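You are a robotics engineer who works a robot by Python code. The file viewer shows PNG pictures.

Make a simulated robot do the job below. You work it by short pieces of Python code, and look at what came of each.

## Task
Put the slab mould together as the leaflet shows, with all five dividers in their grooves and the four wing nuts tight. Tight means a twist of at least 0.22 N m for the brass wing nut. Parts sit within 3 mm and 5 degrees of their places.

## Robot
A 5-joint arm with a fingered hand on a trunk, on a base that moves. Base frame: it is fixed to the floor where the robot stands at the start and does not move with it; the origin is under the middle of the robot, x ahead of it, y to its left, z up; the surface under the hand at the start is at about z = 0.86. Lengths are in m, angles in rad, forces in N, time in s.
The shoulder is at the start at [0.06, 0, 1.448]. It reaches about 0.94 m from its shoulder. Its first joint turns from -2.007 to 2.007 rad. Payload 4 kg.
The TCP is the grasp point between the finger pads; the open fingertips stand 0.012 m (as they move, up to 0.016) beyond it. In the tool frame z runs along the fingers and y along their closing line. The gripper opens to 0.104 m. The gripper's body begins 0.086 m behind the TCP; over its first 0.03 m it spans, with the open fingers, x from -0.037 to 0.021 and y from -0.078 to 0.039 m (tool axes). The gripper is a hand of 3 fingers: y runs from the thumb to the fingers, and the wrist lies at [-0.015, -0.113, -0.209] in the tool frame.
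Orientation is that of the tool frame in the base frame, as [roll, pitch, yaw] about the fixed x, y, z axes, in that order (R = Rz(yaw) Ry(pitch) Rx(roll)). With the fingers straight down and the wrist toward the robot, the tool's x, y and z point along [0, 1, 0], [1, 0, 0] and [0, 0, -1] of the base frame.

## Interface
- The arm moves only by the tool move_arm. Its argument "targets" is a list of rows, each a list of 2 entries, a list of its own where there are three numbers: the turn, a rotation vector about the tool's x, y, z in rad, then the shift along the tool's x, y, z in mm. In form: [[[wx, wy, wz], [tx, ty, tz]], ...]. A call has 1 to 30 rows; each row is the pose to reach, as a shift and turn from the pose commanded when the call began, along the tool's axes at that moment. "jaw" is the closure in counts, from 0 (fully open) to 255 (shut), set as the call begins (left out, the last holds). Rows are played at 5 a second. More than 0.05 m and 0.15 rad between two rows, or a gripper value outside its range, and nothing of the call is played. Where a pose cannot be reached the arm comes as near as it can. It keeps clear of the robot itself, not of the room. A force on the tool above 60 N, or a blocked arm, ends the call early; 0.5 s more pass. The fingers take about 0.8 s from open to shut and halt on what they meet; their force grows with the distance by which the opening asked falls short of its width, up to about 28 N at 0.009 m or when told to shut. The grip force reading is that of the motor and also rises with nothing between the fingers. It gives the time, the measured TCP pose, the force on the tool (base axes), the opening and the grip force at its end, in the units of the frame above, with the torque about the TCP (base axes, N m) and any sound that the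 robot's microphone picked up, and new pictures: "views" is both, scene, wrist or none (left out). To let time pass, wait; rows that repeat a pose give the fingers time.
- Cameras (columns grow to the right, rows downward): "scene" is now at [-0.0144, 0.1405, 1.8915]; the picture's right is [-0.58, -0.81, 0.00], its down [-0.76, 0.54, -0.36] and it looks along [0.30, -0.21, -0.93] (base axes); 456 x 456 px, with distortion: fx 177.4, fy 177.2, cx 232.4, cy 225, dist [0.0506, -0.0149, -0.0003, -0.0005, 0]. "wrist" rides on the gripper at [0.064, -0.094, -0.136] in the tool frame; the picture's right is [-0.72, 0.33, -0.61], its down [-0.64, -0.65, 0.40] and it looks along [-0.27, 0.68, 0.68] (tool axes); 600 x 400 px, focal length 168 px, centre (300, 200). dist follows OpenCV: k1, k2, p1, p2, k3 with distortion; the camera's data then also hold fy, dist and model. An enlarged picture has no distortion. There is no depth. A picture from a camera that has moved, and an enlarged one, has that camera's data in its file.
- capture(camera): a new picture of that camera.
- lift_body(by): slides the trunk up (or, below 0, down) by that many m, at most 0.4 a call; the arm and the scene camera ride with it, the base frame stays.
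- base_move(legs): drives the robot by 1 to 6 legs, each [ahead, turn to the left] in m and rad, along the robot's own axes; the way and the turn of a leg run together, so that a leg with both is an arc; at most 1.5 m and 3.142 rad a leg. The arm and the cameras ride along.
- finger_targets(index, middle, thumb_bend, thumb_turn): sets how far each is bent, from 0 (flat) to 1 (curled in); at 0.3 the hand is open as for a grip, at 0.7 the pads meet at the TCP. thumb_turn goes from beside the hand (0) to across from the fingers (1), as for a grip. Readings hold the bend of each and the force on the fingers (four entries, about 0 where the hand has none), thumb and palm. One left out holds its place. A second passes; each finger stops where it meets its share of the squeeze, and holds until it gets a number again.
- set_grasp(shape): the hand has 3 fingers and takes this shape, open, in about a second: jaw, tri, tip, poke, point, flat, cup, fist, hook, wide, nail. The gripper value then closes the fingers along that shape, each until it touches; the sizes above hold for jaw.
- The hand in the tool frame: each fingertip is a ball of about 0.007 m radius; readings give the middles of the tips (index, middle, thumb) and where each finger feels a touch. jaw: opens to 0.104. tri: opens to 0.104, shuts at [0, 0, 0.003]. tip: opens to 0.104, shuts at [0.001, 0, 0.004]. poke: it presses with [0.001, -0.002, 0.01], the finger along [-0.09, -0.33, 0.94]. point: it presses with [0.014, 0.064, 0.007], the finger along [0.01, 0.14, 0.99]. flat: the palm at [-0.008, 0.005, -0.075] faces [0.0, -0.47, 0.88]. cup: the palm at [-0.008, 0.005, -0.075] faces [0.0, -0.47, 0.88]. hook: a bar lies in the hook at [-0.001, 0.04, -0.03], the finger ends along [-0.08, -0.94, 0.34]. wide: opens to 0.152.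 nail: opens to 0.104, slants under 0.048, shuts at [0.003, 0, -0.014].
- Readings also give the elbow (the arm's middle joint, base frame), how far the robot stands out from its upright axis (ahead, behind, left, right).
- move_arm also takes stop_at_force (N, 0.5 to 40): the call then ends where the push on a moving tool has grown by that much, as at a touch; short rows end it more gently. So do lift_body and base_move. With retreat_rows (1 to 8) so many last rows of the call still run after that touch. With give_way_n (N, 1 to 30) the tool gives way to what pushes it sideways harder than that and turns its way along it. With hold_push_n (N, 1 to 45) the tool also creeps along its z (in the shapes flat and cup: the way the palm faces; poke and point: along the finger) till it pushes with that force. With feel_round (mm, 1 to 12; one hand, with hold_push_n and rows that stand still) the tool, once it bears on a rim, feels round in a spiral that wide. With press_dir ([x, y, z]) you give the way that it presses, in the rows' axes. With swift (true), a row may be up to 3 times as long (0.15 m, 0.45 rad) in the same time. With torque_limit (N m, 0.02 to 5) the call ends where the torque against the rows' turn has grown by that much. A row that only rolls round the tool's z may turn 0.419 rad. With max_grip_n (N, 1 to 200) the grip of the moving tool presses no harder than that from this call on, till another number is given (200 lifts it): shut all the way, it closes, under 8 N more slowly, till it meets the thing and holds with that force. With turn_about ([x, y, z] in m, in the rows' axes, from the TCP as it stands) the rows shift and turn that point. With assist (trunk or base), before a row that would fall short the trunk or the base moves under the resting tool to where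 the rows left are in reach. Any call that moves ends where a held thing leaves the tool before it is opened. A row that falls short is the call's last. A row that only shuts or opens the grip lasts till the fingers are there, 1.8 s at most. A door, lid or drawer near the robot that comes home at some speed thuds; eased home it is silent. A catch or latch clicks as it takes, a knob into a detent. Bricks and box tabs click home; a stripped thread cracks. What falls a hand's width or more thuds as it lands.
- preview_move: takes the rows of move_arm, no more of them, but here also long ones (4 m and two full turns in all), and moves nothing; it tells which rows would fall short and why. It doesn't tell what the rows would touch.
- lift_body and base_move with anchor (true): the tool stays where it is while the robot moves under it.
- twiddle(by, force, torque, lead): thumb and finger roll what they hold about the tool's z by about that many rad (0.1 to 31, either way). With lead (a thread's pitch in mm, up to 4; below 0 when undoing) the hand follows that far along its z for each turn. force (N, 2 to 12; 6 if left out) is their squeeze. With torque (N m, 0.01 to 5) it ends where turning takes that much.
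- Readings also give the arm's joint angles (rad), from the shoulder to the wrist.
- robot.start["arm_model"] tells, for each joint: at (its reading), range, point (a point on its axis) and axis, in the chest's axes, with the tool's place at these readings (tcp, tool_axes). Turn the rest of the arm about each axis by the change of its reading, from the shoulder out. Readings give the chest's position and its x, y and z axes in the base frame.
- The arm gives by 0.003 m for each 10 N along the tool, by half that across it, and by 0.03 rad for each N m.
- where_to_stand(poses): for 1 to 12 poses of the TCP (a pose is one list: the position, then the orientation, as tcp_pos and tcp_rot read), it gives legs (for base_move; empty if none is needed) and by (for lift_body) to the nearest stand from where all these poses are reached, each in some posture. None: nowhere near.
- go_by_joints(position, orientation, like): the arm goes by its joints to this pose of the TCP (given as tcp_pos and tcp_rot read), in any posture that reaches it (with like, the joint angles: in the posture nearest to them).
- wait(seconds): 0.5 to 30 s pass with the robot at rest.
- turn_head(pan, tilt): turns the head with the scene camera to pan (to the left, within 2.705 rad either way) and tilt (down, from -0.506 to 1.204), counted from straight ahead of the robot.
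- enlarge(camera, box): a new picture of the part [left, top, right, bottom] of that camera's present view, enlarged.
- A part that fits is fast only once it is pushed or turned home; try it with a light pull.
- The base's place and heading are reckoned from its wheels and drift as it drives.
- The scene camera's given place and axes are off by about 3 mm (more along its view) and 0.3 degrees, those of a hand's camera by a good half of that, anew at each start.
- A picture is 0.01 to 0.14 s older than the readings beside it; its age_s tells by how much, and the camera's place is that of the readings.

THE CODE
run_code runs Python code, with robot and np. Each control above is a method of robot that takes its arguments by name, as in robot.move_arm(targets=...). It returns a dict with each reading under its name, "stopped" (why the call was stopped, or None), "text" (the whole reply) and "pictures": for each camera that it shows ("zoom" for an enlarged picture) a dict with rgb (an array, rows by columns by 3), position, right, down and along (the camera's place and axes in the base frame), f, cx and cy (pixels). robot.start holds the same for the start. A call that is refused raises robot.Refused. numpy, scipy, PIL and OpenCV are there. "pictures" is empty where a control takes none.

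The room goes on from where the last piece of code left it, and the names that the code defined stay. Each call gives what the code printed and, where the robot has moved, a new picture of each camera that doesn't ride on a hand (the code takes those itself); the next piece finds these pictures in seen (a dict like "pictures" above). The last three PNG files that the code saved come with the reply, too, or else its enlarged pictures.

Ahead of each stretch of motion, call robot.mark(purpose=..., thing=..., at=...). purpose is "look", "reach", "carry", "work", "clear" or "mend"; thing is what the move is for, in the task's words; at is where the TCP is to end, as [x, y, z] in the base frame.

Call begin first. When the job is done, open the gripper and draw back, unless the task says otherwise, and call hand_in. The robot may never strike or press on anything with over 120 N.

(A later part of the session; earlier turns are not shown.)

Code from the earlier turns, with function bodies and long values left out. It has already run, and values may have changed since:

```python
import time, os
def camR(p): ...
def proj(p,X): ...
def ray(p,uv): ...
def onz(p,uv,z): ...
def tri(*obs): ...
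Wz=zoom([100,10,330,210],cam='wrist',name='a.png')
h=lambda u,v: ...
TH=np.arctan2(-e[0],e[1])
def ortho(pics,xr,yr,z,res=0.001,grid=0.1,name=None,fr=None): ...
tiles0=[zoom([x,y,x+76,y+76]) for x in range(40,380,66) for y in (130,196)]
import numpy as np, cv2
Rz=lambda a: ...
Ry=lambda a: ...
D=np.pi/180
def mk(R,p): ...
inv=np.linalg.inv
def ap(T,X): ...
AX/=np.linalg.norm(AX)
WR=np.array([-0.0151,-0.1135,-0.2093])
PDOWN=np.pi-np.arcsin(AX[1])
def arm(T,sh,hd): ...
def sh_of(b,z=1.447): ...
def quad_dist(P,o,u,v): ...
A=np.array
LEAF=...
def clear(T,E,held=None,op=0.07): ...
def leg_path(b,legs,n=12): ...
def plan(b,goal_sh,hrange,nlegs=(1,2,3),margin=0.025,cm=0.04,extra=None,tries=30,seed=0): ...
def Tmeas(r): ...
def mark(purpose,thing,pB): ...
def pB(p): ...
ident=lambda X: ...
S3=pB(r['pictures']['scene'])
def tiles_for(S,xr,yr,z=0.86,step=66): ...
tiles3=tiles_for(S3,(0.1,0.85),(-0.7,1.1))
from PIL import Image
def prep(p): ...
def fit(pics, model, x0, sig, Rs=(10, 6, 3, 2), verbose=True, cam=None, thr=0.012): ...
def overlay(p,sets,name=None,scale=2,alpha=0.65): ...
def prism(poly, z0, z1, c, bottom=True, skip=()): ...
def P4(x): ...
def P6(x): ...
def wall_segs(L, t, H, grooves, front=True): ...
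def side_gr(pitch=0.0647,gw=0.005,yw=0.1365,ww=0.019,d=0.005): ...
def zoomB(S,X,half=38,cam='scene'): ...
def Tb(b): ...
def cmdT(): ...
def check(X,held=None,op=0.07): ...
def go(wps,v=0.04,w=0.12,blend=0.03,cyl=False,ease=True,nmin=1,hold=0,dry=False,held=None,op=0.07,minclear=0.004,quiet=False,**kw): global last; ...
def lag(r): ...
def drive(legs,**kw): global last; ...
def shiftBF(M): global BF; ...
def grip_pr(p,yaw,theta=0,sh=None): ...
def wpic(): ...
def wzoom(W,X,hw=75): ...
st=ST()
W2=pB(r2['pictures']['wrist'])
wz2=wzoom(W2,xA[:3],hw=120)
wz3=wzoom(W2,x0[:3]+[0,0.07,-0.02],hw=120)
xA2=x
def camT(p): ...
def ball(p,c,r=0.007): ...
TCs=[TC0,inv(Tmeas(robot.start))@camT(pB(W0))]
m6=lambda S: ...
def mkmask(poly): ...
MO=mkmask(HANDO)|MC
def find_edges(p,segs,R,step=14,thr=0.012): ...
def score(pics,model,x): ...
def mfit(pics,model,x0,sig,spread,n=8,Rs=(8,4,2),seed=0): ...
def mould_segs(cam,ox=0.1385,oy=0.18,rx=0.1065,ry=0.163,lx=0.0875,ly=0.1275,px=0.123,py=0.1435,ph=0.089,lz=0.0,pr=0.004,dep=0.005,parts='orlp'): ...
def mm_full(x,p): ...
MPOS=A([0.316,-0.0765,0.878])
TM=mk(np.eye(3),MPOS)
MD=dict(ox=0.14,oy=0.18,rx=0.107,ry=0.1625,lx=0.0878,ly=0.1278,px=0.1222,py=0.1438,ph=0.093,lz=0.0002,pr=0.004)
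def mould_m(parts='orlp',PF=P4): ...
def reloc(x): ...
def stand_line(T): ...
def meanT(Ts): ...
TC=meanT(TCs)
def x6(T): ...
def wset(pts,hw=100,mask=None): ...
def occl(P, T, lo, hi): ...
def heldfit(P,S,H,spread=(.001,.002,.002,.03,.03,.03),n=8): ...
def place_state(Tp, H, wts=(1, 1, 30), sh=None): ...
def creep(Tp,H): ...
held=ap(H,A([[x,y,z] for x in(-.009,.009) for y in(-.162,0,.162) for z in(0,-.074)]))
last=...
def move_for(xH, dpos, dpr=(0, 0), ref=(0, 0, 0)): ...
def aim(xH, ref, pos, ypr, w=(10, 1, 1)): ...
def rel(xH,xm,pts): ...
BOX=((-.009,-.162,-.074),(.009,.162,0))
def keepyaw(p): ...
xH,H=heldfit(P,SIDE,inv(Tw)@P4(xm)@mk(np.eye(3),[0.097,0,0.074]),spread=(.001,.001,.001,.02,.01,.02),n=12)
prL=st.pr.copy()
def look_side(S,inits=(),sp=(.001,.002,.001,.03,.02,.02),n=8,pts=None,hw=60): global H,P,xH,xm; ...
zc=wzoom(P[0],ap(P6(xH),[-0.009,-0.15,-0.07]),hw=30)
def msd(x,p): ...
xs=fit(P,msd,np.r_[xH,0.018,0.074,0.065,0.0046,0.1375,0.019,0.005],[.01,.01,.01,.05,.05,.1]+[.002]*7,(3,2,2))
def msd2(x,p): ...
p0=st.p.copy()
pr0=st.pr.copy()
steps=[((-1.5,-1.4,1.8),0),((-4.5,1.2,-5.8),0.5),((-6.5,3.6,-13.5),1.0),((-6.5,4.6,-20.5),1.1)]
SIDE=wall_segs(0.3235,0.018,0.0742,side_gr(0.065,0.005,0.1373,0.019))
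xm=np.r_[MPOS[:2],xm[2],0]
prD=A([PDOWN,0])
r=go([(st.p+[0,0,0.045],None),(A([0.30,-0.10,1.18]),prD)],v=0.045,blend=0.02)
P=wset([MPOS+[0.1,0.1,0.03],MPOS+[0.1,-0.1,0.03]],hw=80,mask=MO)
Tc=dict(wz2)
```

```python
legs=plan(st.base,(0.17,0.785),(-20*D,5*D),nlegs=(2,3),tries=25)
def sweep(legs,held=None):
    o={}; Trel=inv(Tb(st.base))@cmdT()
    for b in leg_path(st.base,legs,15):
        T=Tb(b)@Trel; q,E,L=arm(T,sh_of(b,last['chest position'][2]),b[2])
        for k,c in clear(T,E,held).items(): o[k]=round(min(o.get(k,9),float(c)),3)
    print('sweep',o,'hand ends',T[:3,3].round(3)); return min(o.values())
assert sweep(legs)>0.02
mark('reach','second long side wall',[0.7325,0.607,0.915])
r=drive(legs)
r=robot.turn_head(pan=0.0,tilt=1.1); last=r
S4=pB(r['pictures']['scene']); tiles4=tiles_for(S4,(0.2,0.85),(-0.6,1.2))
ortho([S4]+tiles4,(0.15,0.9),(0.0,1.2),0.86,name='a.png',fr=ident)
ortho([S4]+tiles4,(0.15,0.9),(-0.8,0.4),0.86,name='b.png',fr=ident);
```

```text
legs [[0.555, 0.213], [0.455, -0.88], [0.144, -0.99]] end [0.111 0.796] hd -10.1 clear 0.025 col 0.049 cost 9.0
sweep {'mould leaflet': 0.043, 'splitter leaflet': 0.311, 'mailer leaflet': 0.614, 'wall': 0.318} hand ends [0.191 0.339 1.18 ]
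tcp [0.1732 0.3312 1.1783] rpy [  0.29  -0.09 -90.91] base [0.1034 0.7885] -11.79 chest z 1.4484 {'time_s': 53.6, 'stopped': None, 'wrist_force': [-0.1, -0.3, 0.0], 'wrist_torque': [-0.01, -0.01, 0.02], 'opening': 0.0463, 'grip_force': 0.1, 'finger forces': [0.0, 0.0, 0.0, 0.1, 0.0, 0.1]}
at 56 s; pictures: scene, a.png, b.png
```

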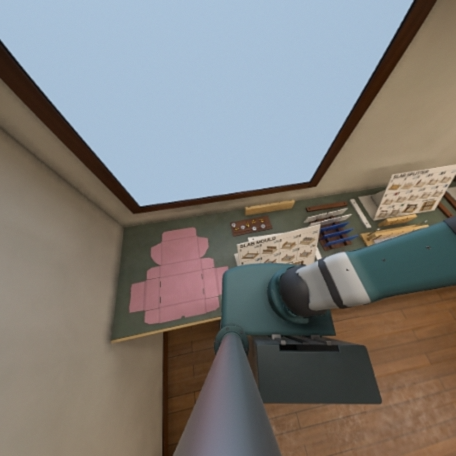

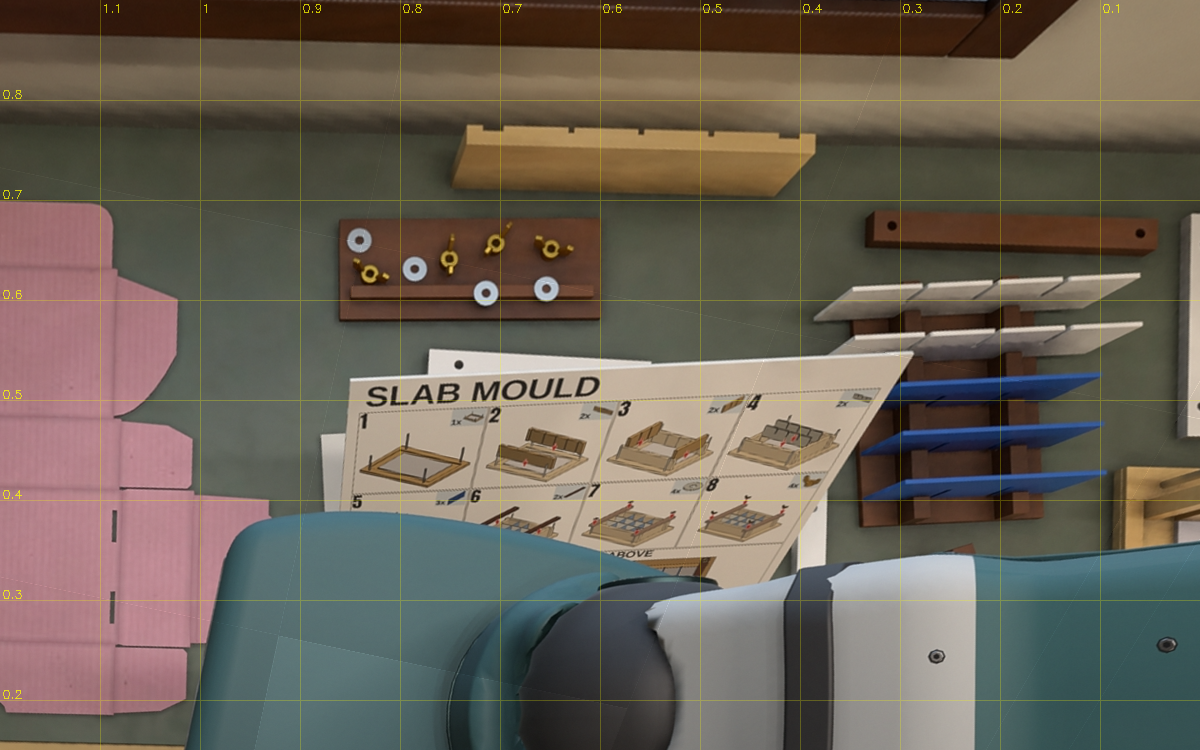

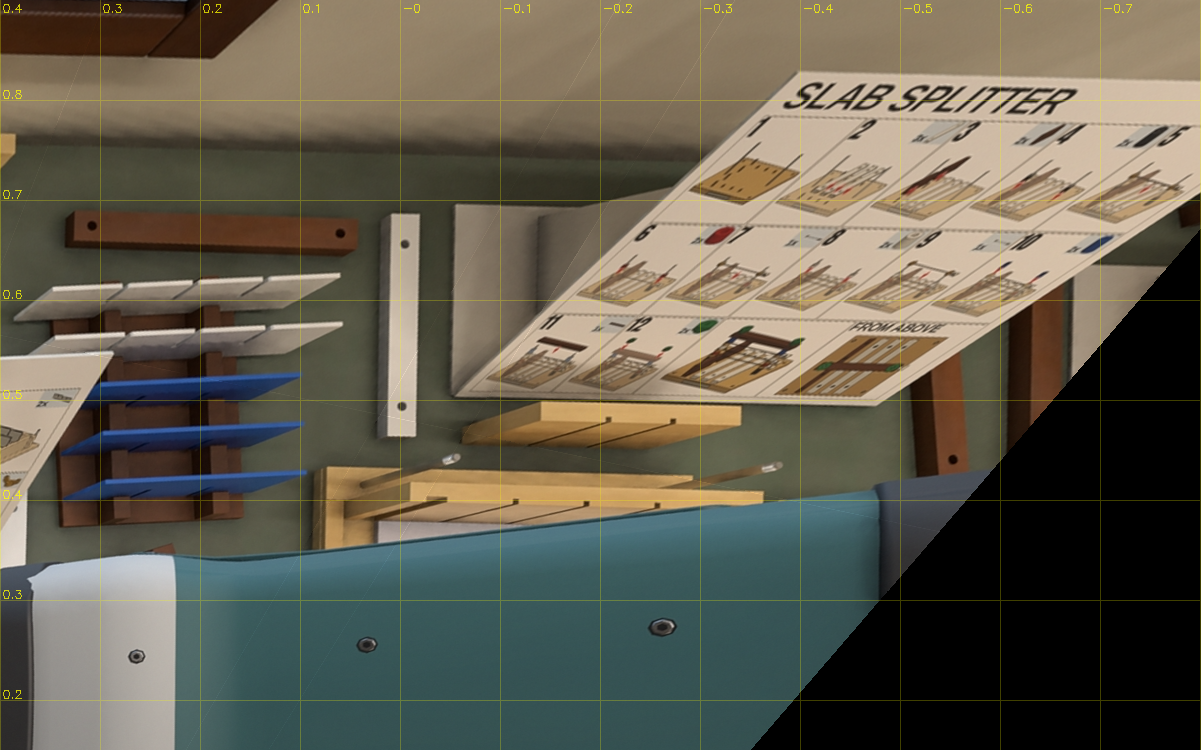

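```python
def movepic(p,M):
    q=dict(p); q['position']=ap(M,p['position'])
    for k in('right','down','along'): q[k]=M[:3,:3]@A(p[k])
    return q
M3=mk(np.eye(3),[MPOS[0],MPOS[1],0])@inv(mk(Rz(0.0141),[0.3161,-0.0783,0]))
T3=[movepic(t,M3) for t in tiles3]
BF0=mk(Rz(-TH),[0,0,0]); T0s=[movepic(t,BF0) for t in tiles0]
def near(tiles,X,m=200): return [t for t in tiles if np.abs(proj(t,X)-228).max()<m+100]
def boxm(x,p):  # x: cx,cy,ztop,yaw,len x,len y
    T=P4(x); a,b=x[4]/2,x[5]/2; return ap(T,prism([(-a,-b),(a,-b),(a,b),(-a,b)],0.86-x[2],0,ap(inv(T),p['position'])))
MAP={}
for nm,x0 in [('white1',[0.33,0.409,0.871,0,0.22,0.028]),('white2',[0.603,0.028,0.871,0,0.22,0.028]),('bar1',[0.686,0.215,0.878,0,0.026,0.28]),('bar3',[0.607,-0.602,0.878,0,0.28,0.026]),('soap',[0.33,-0.465,0.876,0,0.22,0.24])]:
    pics=near(T3,x0[:3])+(near(T0s,x0[:3]) if nm in('white1',) else [])
    print(nm,end=' '); MAP[nm]=mfit(pics,boxm,x0,[.005,.005,.002,.03,.005,.003],[.003,.003,0,.01,.002,.001],n=6)
def leafm(x,p):
    T=mk(Rz(x[2])@Ry(x[3]),[x[0],x[1],x[4]]); return ap(T,A([[[0,-.21,0],[0,.21,0]],[[0,.21,0],[0,.21,.297]],[[0,.21,.297],[0,-.21,.297]],[[0,-.21,.297],[0,-.21,0]]]))
LF={}
for nm,x0 in [('mould leaflet',[0.297,0.675,0.076,0.5,0.862]),('splitter leaflet',[0.538,-0.243,0,0.5,0.862])]:
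    c=[x0[0]+0.07,x0[1],0.99]; print(nm,end=' '); LF[nm]=mfit(near(T3,c,330),leafm,x0,[.01,.01,.03,.1,.002],[.003,.003,.01,.03,0],n=10)
im=overlay(movepic(S3,M3),[np.vstack([boxm(x,S3) for x in MAP.values()]+[leafm(x,S3) for x in LF.values()])],scale=4)
Image.fromarray(im[540:1060,560:1760]).save('a.png')
W=wpic(); overlay(W,[],'b.png'); wz=wzoom(W,[0.72,-0.3,0.9],hw=90); overlay(wz,[],'c.png');
```

```text
white1 scores [81, 81, 80, 80, 80, 80]
fit [0.3288 0.4074 0.8734 0.0002 0.2187 0.0285] sd [0.0006 0.0002 0.0007 0.0021 0.0011 0.0003] n 100 inl 86 med 0.11
white2 scores [33, 33, 33, 33, 30, 30]
fit [0.5998 0.0252 0.8709 0.0065 0.22   0.0286] sd [0.0011 0.0004 0.001  0.0034 0.0019 0.0005] n 36 inl 35 med 0.05
bar1 scores [47, 47, 46, 46, 46, 46]
fit [ 0.6869  0.2159  0.8747 -0.0054  0.03    0.2795] sd [0.0006 0.0006 0.0008 0.003  0.0006 0.0011] n 63 inl 53 med 0.09
bar3 scores [85, 85, 85, 85, 85, 80]
fit [ 0.6045 -0.6052  0.875   0.0079  0.2793  0.03  ] sd [0.0005 0.0003 0.0003 0.0018 0.001  0.0004] n 91 inl 91 med 0.13
soap scores [114, 114, 110, 110, 93, 90]
fit [ 0.3236 -0.4645  0.8758  0.0011  0.2195  0.2384] sd [0.0003 0.0003 0.0004 0.0018 0.0004 0.0004] n 125 inl 123 med 0.12
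mould leaflet scores [114, 114, 114, 114, 114, 114, 114, 113, 100, 88]
fit [0.2935 0.6709 0.0726 0.5736 0.8675] sd [0.0005 0.0002 0.0011 0.0046 0.0009] n 133 inl 128 med 0.11
splitter leaflet scores [84, 84, 84, 84, 84, 84, 84, 84, 83, 74]
fit [ 0.5415 -0.2449  0.0016  0.51    0.8635] sd [0.0007 0.0007 0.0015 0.0035 0.0007] n 119 inl 99 med 0.19
at 56 s; pictures: a.png, b.png, c.png
```

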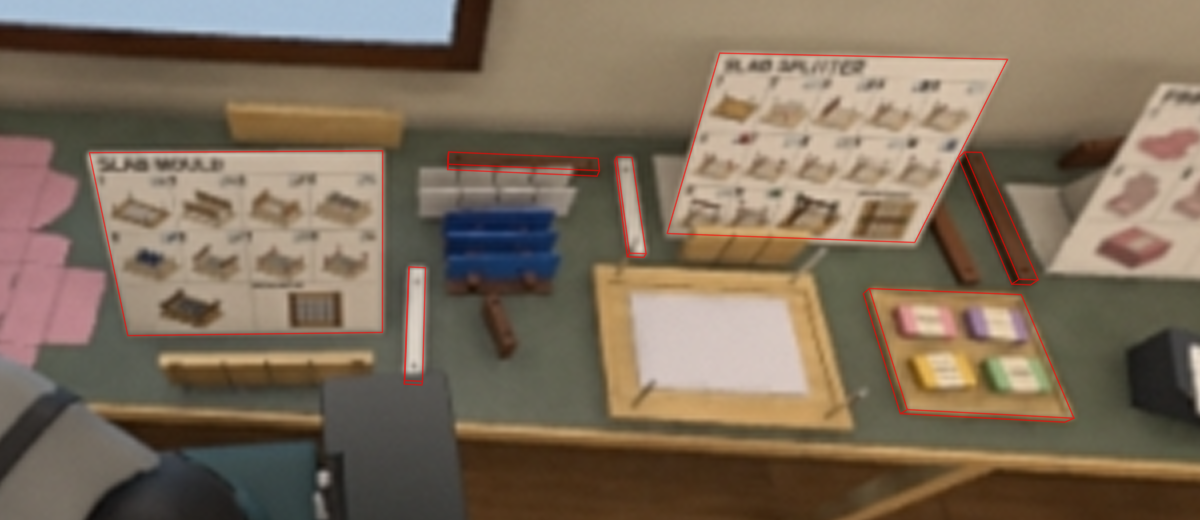

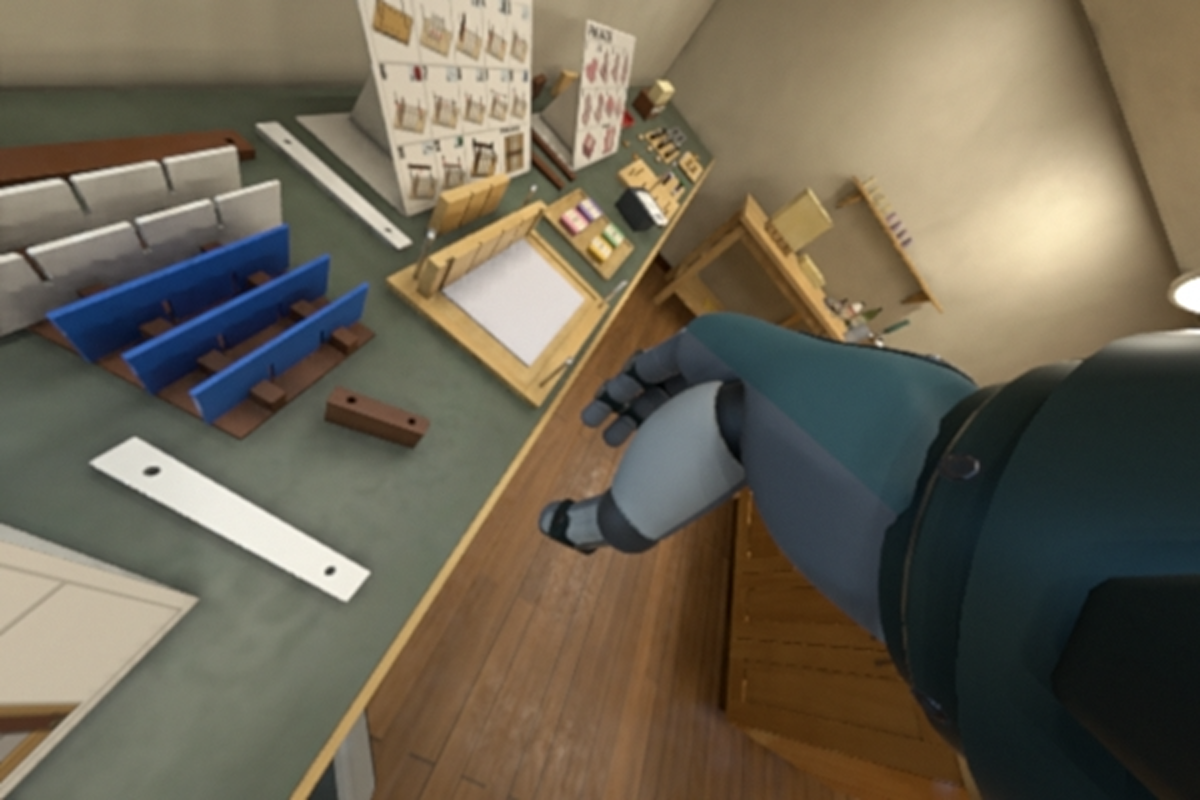

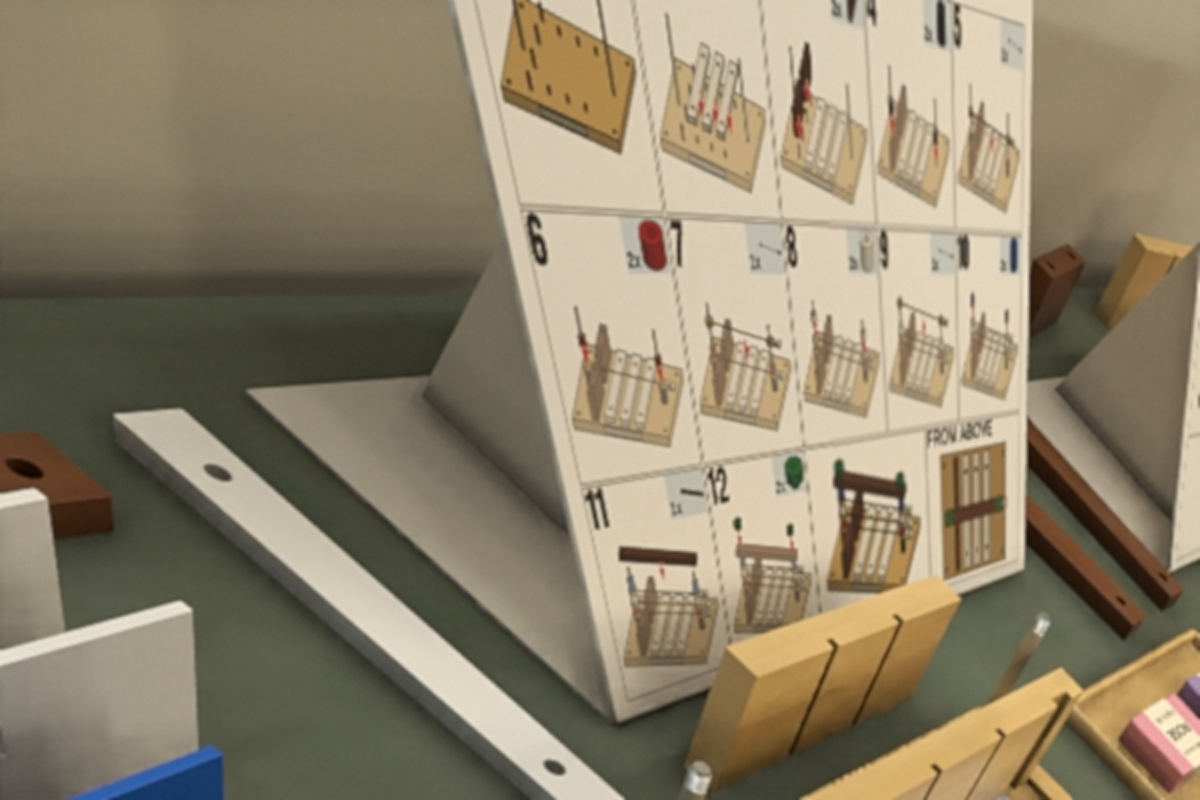

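```python
lib8 = r'''
def world_segs(c):
    p={'position':c}
    S=[boxm(x,p) for k,x in MAP.items()]+[leafm(x,p) for x in LF.values()]+[ap(TM,mould_segs(c-MPOS,parts='op',**MD))]
    S.append(A([[[0.138,y,0.863],[0.138,y+0.3,0.863]] for y in np.arange(-1.5,1.3,0.3)])) if False else None
    return np.vstack(S)
def Mof(x,c): return mk(np.eye(3),[c[0]+x[0],c[1]+x[1],0])@mk(Rz(x[2]),[0,0,0])@mk(np.eye(3),[-c[0],-c[1],0])
def locate(pics,apply=True,rng_xy=0.024,rng_a=2.4*D):
    # x: where the map is seen, turned about the robot
    c=st.base[:2].copy(); SG={id(p):world_segs(p['position']) for p in pics}
    dts=[]
    for p in pics:
        g=prep(p); m=np.sqrt(sum(cv2.Sobel(k,cv2.CV_32F,1,0)**2+cv2.Sobel(k,cv2.CV_32F,0,1)**2 for k in g)); e=cv2.Canny(cv2.GaussianBlur(p['rgb'],(0,0),1),40,100)
        dt=cv2.distanceTransform(255-e,cv2.DIST_L2,3); S=SG[id(p)]; n=np.maximum(1,(np.linalg.norm(S[:,1]-S[:,0],axis=1)/0.015).astype(int))
        X=np.vstack([a+(b-a)*((np.arange(k)+.5)/k)[:,None] for (a,b),k in zip(S,n)]); X=X[(X-p['position'])@p['along']>0.03]; u=proj(p,X); Hh,Ww=dt.shape
        X=X[(u[:,0]>0)&(u[:,0]<Ww)&(u[:,1]>0)&(u[:,1]<Hh)]
        if len(X): dts.append((p,np.exp(-0.5*(dt/2.5)**2),X,camR(p)))
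    best=[]; gx=np.arange(-rng_xy,rng_xy+1e-6,0.003); G=A([[a,b,0] for a in gx for b in gx])
    for a in np.arange(-rng_a,rng_a+1e-6,0.3*D):
        s=np.zeros(len(G))
        for p,dt,X,R in dts:
            Y=ap(Mof([0,0,a],c),X)[None]+G[:,None]; q=(Y-p['position'])@R; u=(q[...,0]/q[...,2]*p['f']+p['cx']).astype(int); v=(q[...,1]/q[...,2]*p['f']+p['cy']).astype(int)
            ok=(u>=0)&(u<dt.shape[1])&(v>=0)&(v<dt.shape[0]); s+=(dt[np.clip(v,0,dt.shape[0]-1),np.clip(u,0,dt.shape[1]-1)]*ok).sum(1)
        i=s.argmax(); best.append((s[i],[G[i,0],G[i,1],a]))
    x0=max(best,key=lambda b:b[0])[1]
    x=fit(pics,lambda x,p:ap(Mof(x,c),SG[id(p)]),x0,[.01,.01,.02],(5,3,3))
    M=inv(Mof(x,c)); print('  seen offset mm',(x[:2]*1000).round(1),'deg %.2f'%(x[2]/D))
    if apply: shiftBF(M)
    return M
'''
open('lib8.py','w').write(lib8); exec(lib8)
for k,x in LF.items():
    T=mk(Rz(x[2])@Ry(x[3]),[x[0],x[1],x[4]]); LEAF[k]=(ap(T,[0,-.21,0]),T[:3,1]*0.42,T[:3,2]*0.297)
print(LEAF)
t=time.time(); Mw=locate([W,wz],apply=False); M=locate(tiles4,apply=False); print(time.time()-t, st.base)
shiftBF(M); T4=[movepic(t,M) for t in tiles4]; S4=movepic(S4,M); print(st.base,st.base[2]/D)
W=wpic(); wz=wzoom(W,[0.73,-1.0,0.9],hw=27); overlay(wz,[],'a.png')
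for uv in [(1137,235),(1160,256),(1098,312)]:
    pass
zt=zoomB(S4,[0.66,0.7,0.88],half=32); overlay(zt,[],'b.png')
zt2=zoomB(S4,[0.63,0.75,0.88],half=22); overlay(zt2,[],'c.png');
```

```text
{'mould leaflet': (array([0.3087, 0.4614, 0.8675]), array([-0.0305,  0.4189,  0.    ]), array([0.1607, 0.0117, 0.2495])), 'splitter leaflet': (array([ 0.5419, -0.4549,  0.8635]), array([-0.0007,  0.42  ,  0.    ]), array([0.145 , 0.0002, 0.2592])), 'mailer leaflet': (array([ 0.495, -1.075,  0.86 ]), array([0.  , 0.42, 0.  ]), array([0.149, 0.   , 0.263]))}
fit [-0.004  -0.0073 -0.0303] sd [0.0006 0.0003 0.0007] n 383 inl 245 med 0.51
  seen offset mm [-4.  -7.3] deg -1.74
fit [-0.0083 -0.0052 -0.0268] sd [0.0003 0.0002 0.0003] n 614 inl 438 med 0.39
  seen offset mm [-8.3 -5.2] deg -1.53
2.062643527984619 [ 0.1034  0.7885 -0.2057]
[ 0.1116  0.7939 -0.1789] -10.252511306479171
at 56 s; pictures: a.png, b.png, c.png
```

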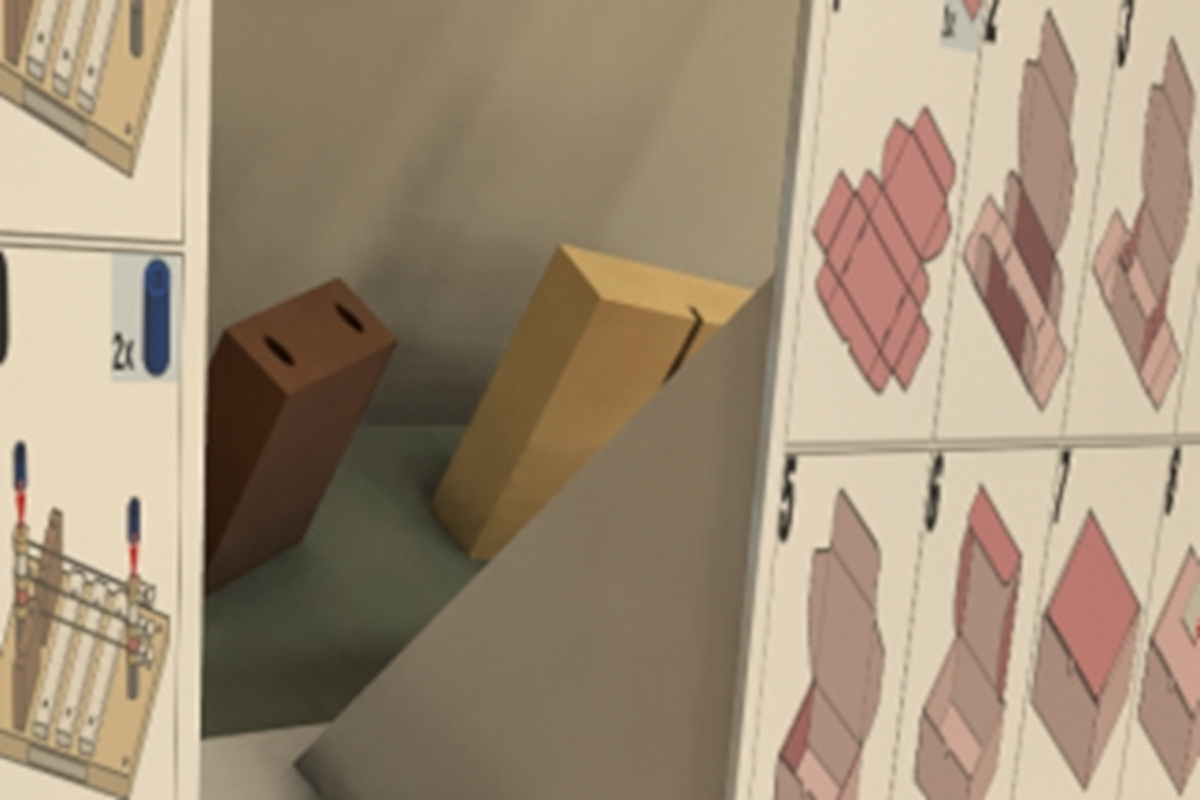

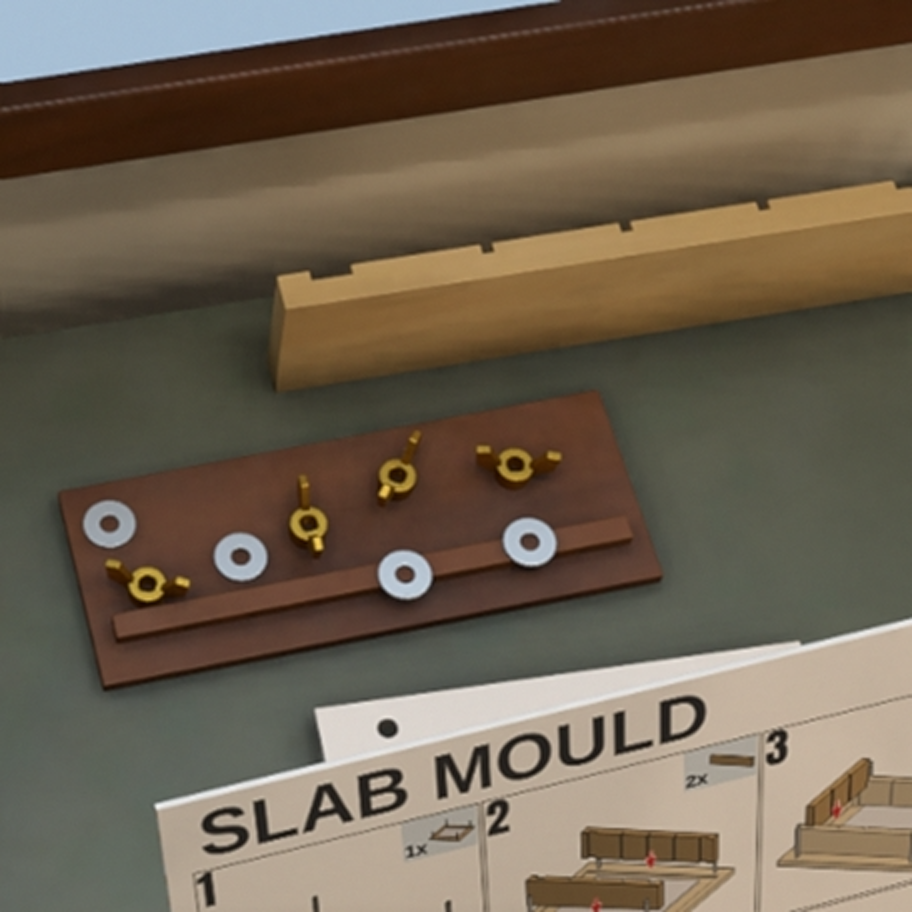

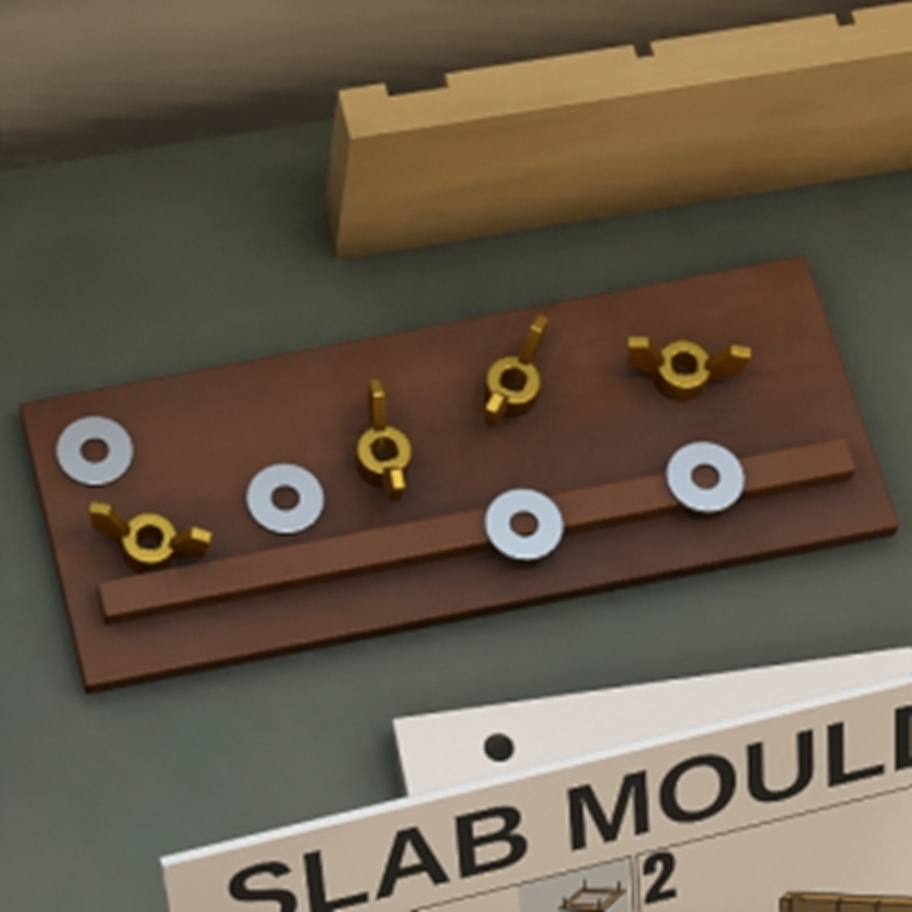

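```python
for uv,z in [((562,245),0.934),((602,297),0.934),((434,508),0.86),((472,558),0.86),((695,310),0.934),((400,426),0.86)]: print(uv,onz(wz,h(*uv),z))
wzE=wz
SIDEB=wall_segs(0.3235,0.018,0.0742,side_gr(0.065,0.005,0.1373,0.019),front=False)
m4=lambda S:(lambda x,p:ap(P4(x),S))
zb=zoomB(S4,[0.73,0.607,0.9],half=38)
xB_=mfit([zb],m4(SIDEB),[0.7325,0.607,0.9345,0],[.01,.01,.001,.03],[.002,.002,0,.01],n=5)
overlay(zb,[m4(SIDEB)(xB_,zb)],'a.png')
# window frame: lower edge seen from two stands
def lineplane(p,uv1,uv2):
    n=np.cross(ray(p,uv1),ray(p,uv2)); return n,p['position']
zw=zoomB(S4,[0.76,0.40,1.0],half=30); overlay(zw,[],'b.png')
overlay(Wz|{},[],None)
tw=near(T3,[0.76,0.36,1.0],100)[0]; overlay(tw,[],'c.png')
print(onz(zt,h(100,325),0.86),onz(zt,h(250,300),0.86))
```

```text
(562, 245) [ 0.7472 -0.9553  0.934 ]
(602, 297) [ 0.7304 -0.953   0.934 ]
(434, 508) [ 0.7468 -0.9564  0.86  ]
(472, 558) [ 0.7296 -0.9532  0.86  ]
(695, 310) [ 0.7272 -1.0168  0.934 ]
(400, 426) [ 0.7746 -0.9808  0.86  ]
scores [60, 60, 60, 60, 60]
fit [0.7301 0.6099 0.9347 0.0004] sd [0.0006 0.0006 0.0009 0.0018] n 63 inl 63 med 0.09
[0.7732 0.8464 0.86  ] [0.7742 0.7726 0.86  ]
at 56 s; pictures: a.png, b.png, c.png
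```

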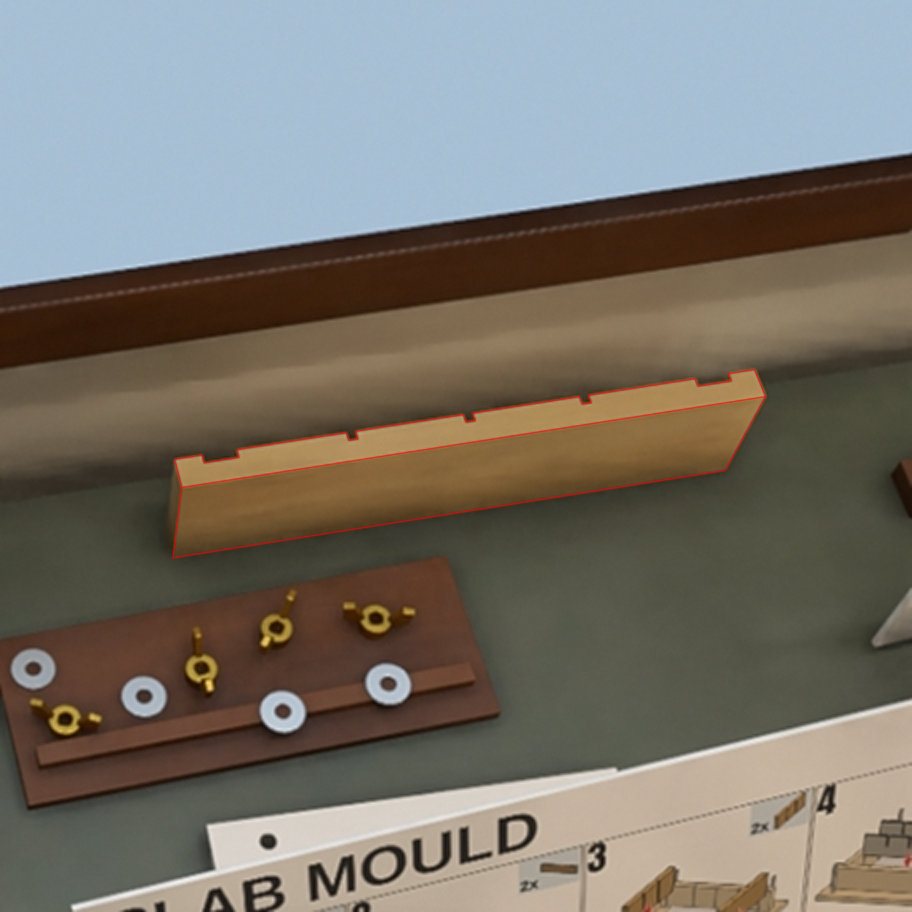

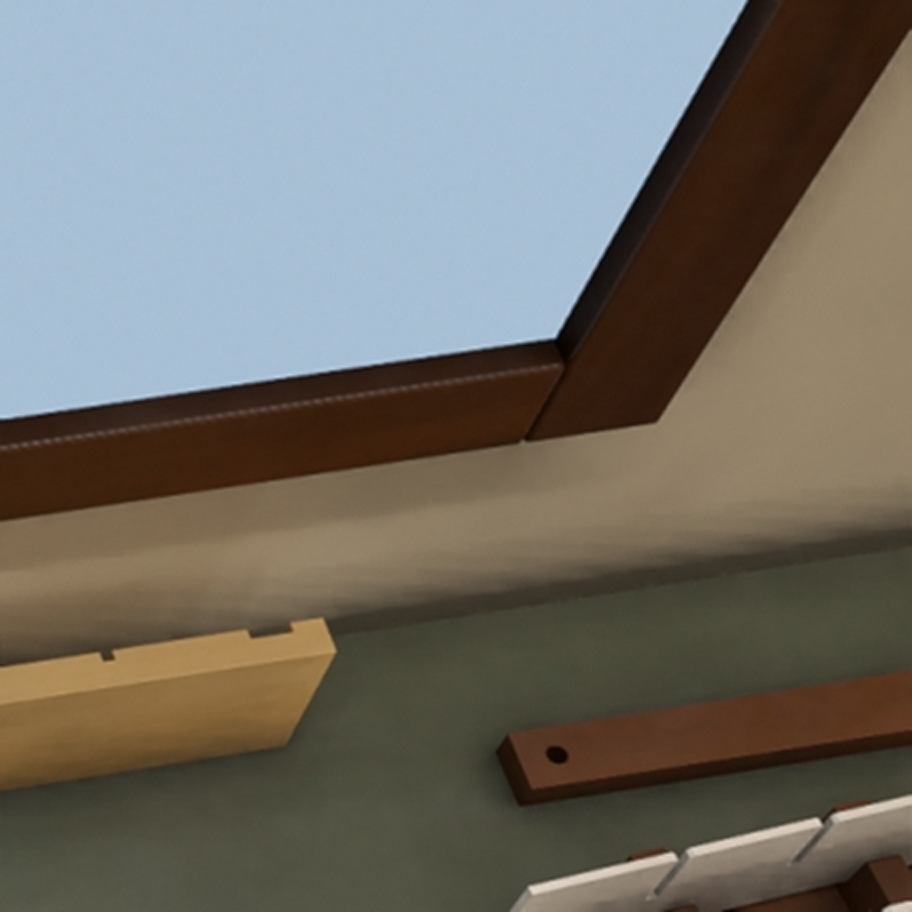

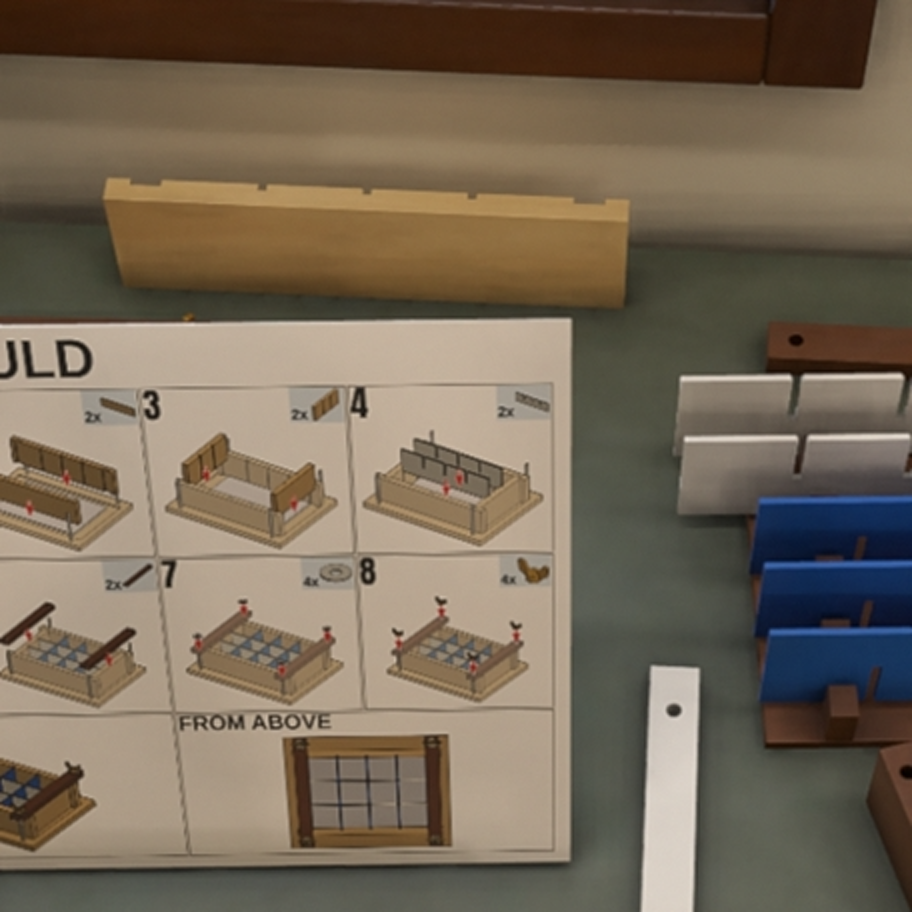

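```python
print('frame',tri((zw,h(658,421)),(tw,h(862,87))),tri((zw,h(565,362)),(tw,h(768,13))))
lib9 = r'''
def body(T,E,held=None,op=0.07):
    W=ap(T,WR); s=[]
    if E is not None: s+=[(E+(W-E)*t,0.045) for t in np.linspace(0,1,14)]
    s+=[(W,0.055)]+[(ap(T,WR+AX*t),0.042) for t in (0.04,0.07,0.10)]
    s+=[(ap(T,[0.064,-0.094,-0.136]),0.02),(ap(T,[-0.005,0.012,-0.08]),0.029),(ap(T,[-0.005,-0.04,-0.09]),0.03)]
    k=op/2+0.007
    for x in (0.006,-0.011): s+=[(ap(T,[x,k,0.004]),0.007),(ap(T,[x,0.018+0.8*k,-0.012]),0.008),(ap(T,[x,0.042+0.38*k,-0.034]),0.009)]
    s+=[(ap(T,[0,-k,0.003]),0.007),(ap(T,[0,-0.015-0.85*k,-0.018]),0.01),(ap(T,[0,-0.03-0.5*k,-0.045]),0.014)]
    if held is not None: s+=[(x,0.002) for x in ap(T,held)]
    return A([x[0] for x in s]),A([x[1] for x in s])
def clear(T,E,held=None,op=0.07):
    P,r=body(T,E,held,op); o={k:(quad_dist(P,*v)-r).min() for k,v in LEAF.items()}; o['wall']=(0.774-P[:,0]-r).min()
    o['frame']=(np.linalg.norm(np.maximum(0,A([FRX,0.33,FRZ])-P),axis=1)-r).min(); return o
FRX=0.755; FRZ=1.015
'''
open('lib9.py','w').write(lib9); exec(lib9)
pG=A([0.728,0.610,0.9105])
for th in (20,27,32):
    pr,f=grip_pr(pG,0,th*D); print(th,f/D,pr)
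    check([np.r_[pG,pr]],op=0.032); check([np.r_[pG+[0,0,0.035],pr]],op=0.032)
prB,f=grip_pr(pG,0,27*D)
pH=pG+[-0.015,0.004,0.065]
go([(A([0.50,0.60,1.19]),prD),(A([0.66,0.62,1.16]),(prD+prB)/2),(pH,prB)],cyl=True,op=0.032,dry=True)
```

```text
frame (array([0.7689, 0.3134, 1.0011]), [0.0004, 0.0004]) (array([0.7695, 0.3739, 1.0499]), [0.0003, 0.0003])
20 -18.89829946371475 [ 2.0993 -0.3602]
rows 1 Lmax 0.556 qmin [ 0.13  1.56  1.51 -0.98 -0.36] qmax [ 0.13  1.56  1.51 -0.98 -0.36] {'mould leaflet': 0.042, 'wall': -0.0, 'frame': 0.021}
rows 1 Lmax 0.532 qmin [ 0.13  1.46  1.62 -0.98 -0.36] qmax [ 0.13  1.46  1.62 -0.98 -0.36] {'mould leaflet': 0.043, 'wall': -0.0, 'frame': 0.01}
27 -20.2396569371909 [ 1.9763 -0.3421]
rows 1 Lmax 0.561 qmin [ 0.13  1.63  1.49 -1.14 -0.34] qmax [ 0.13  1.63  1.49 -1.14 -0.34] {'mould leaflet': 0.025, 'wall': 0.005, 'frame': 0.031}
rows 1 Lmax 0.535 qmin [ 0.13  1.52  1.61 -1.15 -0.34] qmax [ 0.13  1.52  1.61 -1.15 -0.34] {'mould leaflet': 0.03, 'wall': 0.005, 'frame': 0.006}
32 -21.02092613210184 [ 1.8895 -0.3261]
rows 1 Lmax 0.567 qmin [ 0.13  1.68  1.46 -1.25 -0.33] qmax [ 0.13  1.68  1.46 -1.25 -0.33] {'mould leaflet': 0.015, 'wall': 0.01, 'frame': 0.037}
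rows 1 Lmax 0.541 qmin [ 0.13  1.57  1.58 -1.27 -0.33] qmax [ 0.13  1.57  1.58 -1.27 -0.33] {'mould leaflet': 0.021, 'wall': 0.01, 'frame': 0.004}
rows 22 Lmax 0.503 qmin [ 0.13  0.42  1.75 -1.2  -0.34] qmax [ 1.35  1.43  2.55 -0.39  0.  ] {'mould leaflet': 0.009, 'wall': 0.02, 'frame': 0.001}
every row is in reach
fingertips at the last pose, as now bent (base frame): [[0.941, -0.037, 0.985], [0.927, -0.046, 0.99], [0.895, -0.002, 0.959]]
at 56 s; pictures: scene
```

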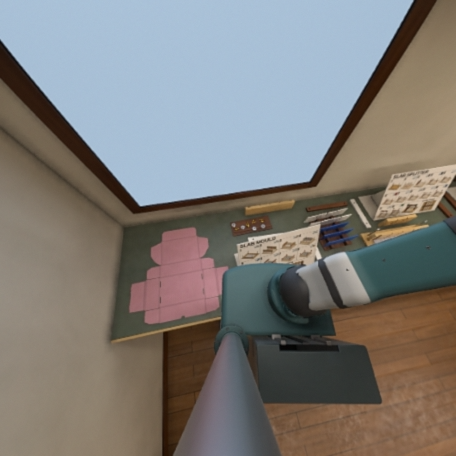

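```python
FRX=0.762; FRZ=1.0
prH,f=grip_pr(pG,0,22*D); pH=A([0.716,0.613,0.963])
wps=[(A([0.52,0.62,1.19]),prD),(A([0.665,0.645,1.16]),prD),(A([0.68,0.635,1.04]),prD*0.7+prH*0.3),(pH,prH)]
mark('reach','second long side wall',pG)
r=go(wps,cyl=True,op=0.032,v=0.045,jaw=176,stop_at_force=None) if False else go(wps,cyl=True,op=0.032,v=0.045,jaw=176)
print(r['fingertips'])
P=wset([xB_[:3]+[0,0.1,-0.03],xB_[:3]+[0,-0.1,-0.03]],hw=80,mask=MO); TCs.append(inv(Tmeas(r))@camT(P[0]))
xB2=mfit(P,m4(SIDEB),xB_,[.01,.01,.005,.03],[.002,.002,.001,.01],n=6)
overlay(P[0],[m4(SIDEB)(xB2,0),A([[[0.774,0.3,0.86],[0.774,0.9,0.86]],[[0.769,0.313,1.001],[0.769,0.9,1.001]]])],'a.png')
zh=zoomB(pB(robot.capture(camera='scene')['pictures']['scene']),st.p,half=30); overlay(zh,[],'b.png');
```

```text
rows 22 Lmax 0.512 qmin [ 0.12  0.43  1.71 -1.07 -0.36] qmax [ 1.34  1.42  2.53 -0.34  0.  ] {'mould leaflet': 0.025, 'wall': 0.013, 'frame': 0.001}
Traceback (most recent call last):
  File "code44", line 6, in <module>
    r=go(wps,cyl=True,op=0.032,v=0.045,jaw=176,stop_at_force=None) if False else go(wps,cyl=True,op=0.032,v=0.045,jaw=176)
                                                                                 ~~^^^^^^^^^^^^^^^^^^^^^^^^^^^^^^^^^^^^^^^
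Exception: too close
at 56 s; pictures: none, as the robot has not moved
```

```python
pH=A([0.710,0.614,0.963]); wps[-1]=(pH,prH)
r=go(wps,cyl=True,op=0.032,v=0.045,jaw=176)
print(r['fingertips'])
P=wset([xB_[:3]+[0,0.1,-0.03],xB_[:3]+[0,-0.1,-0.03]],hw=80,mask=MO); TCs.append(inv(Tmeas(r))@camT(P[0]))
xB2=mfit(P,m4(SIDEB),xB_,[.01,.01,.005,.03],[.002,.002,.001,.01],n=6)
overlay(P[0],[m4(SIDEB)(xB2,0),A([[[0.774,0.3,0.86],[0.774,0.9,0.86]],[[0.769,0.313,1.001],[0.769,0.9,1.001]]])],'a.png')
zh=zoomB(pB(robot.capture(camera='scene')['pictures']['scene']),st.p,half=30); overlay(zh,[],'b.png');
```

```text
rows 22 Lmax 0.507 qmin [ 0.12  0.43  1.73 -1.08 -0.36] qmax [ 1.34  1.42  2.53 -0.34  0.  ] {'mould leaflet': 0.019, 'wall': 0.019, 'frame': 0.007}
tcp [0.7149 0.6158 0.9639] rpy [-19.36 -22.22  -0.16] base [0.1117 0.794 ] -10.27 chest z 1.4484 {'time_s': 60.6, 'stopped': None, 'wrist_force': [0.7, 0.2, 0.3], 'wrist_torque': [0.0, -0.01, 0.02], 'opening': 0.0332, 'grip_force': 0.0, 'finger forces': [0.0, 0.1, 0.0, 0.0, 0.0, 0.1]}
   joints allow a turn about the tool's z of : [0.0, 0.0]
  meas-cmd mm [4.9 1.8 0.9] deg [-0.05 -0.22 -0.02] q [ 0.124  1.419  1.721 -1.079 -0.353]
[[0.0053, 0.0231, 0.0039], [-0.0117, 0.023, 0.0042], [-0.0001, -0.0237, 0.0031]]
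scores [165, 165, 165, 165, 165, 118]
fit [ 0.7304  0.6097  0.9344 -0.0031] sd [0.0001 0.0002 0.0001 0.0005] n 200 inl 198 med 0.19
at 61 s; pictures: scene, a.png, b.png
```

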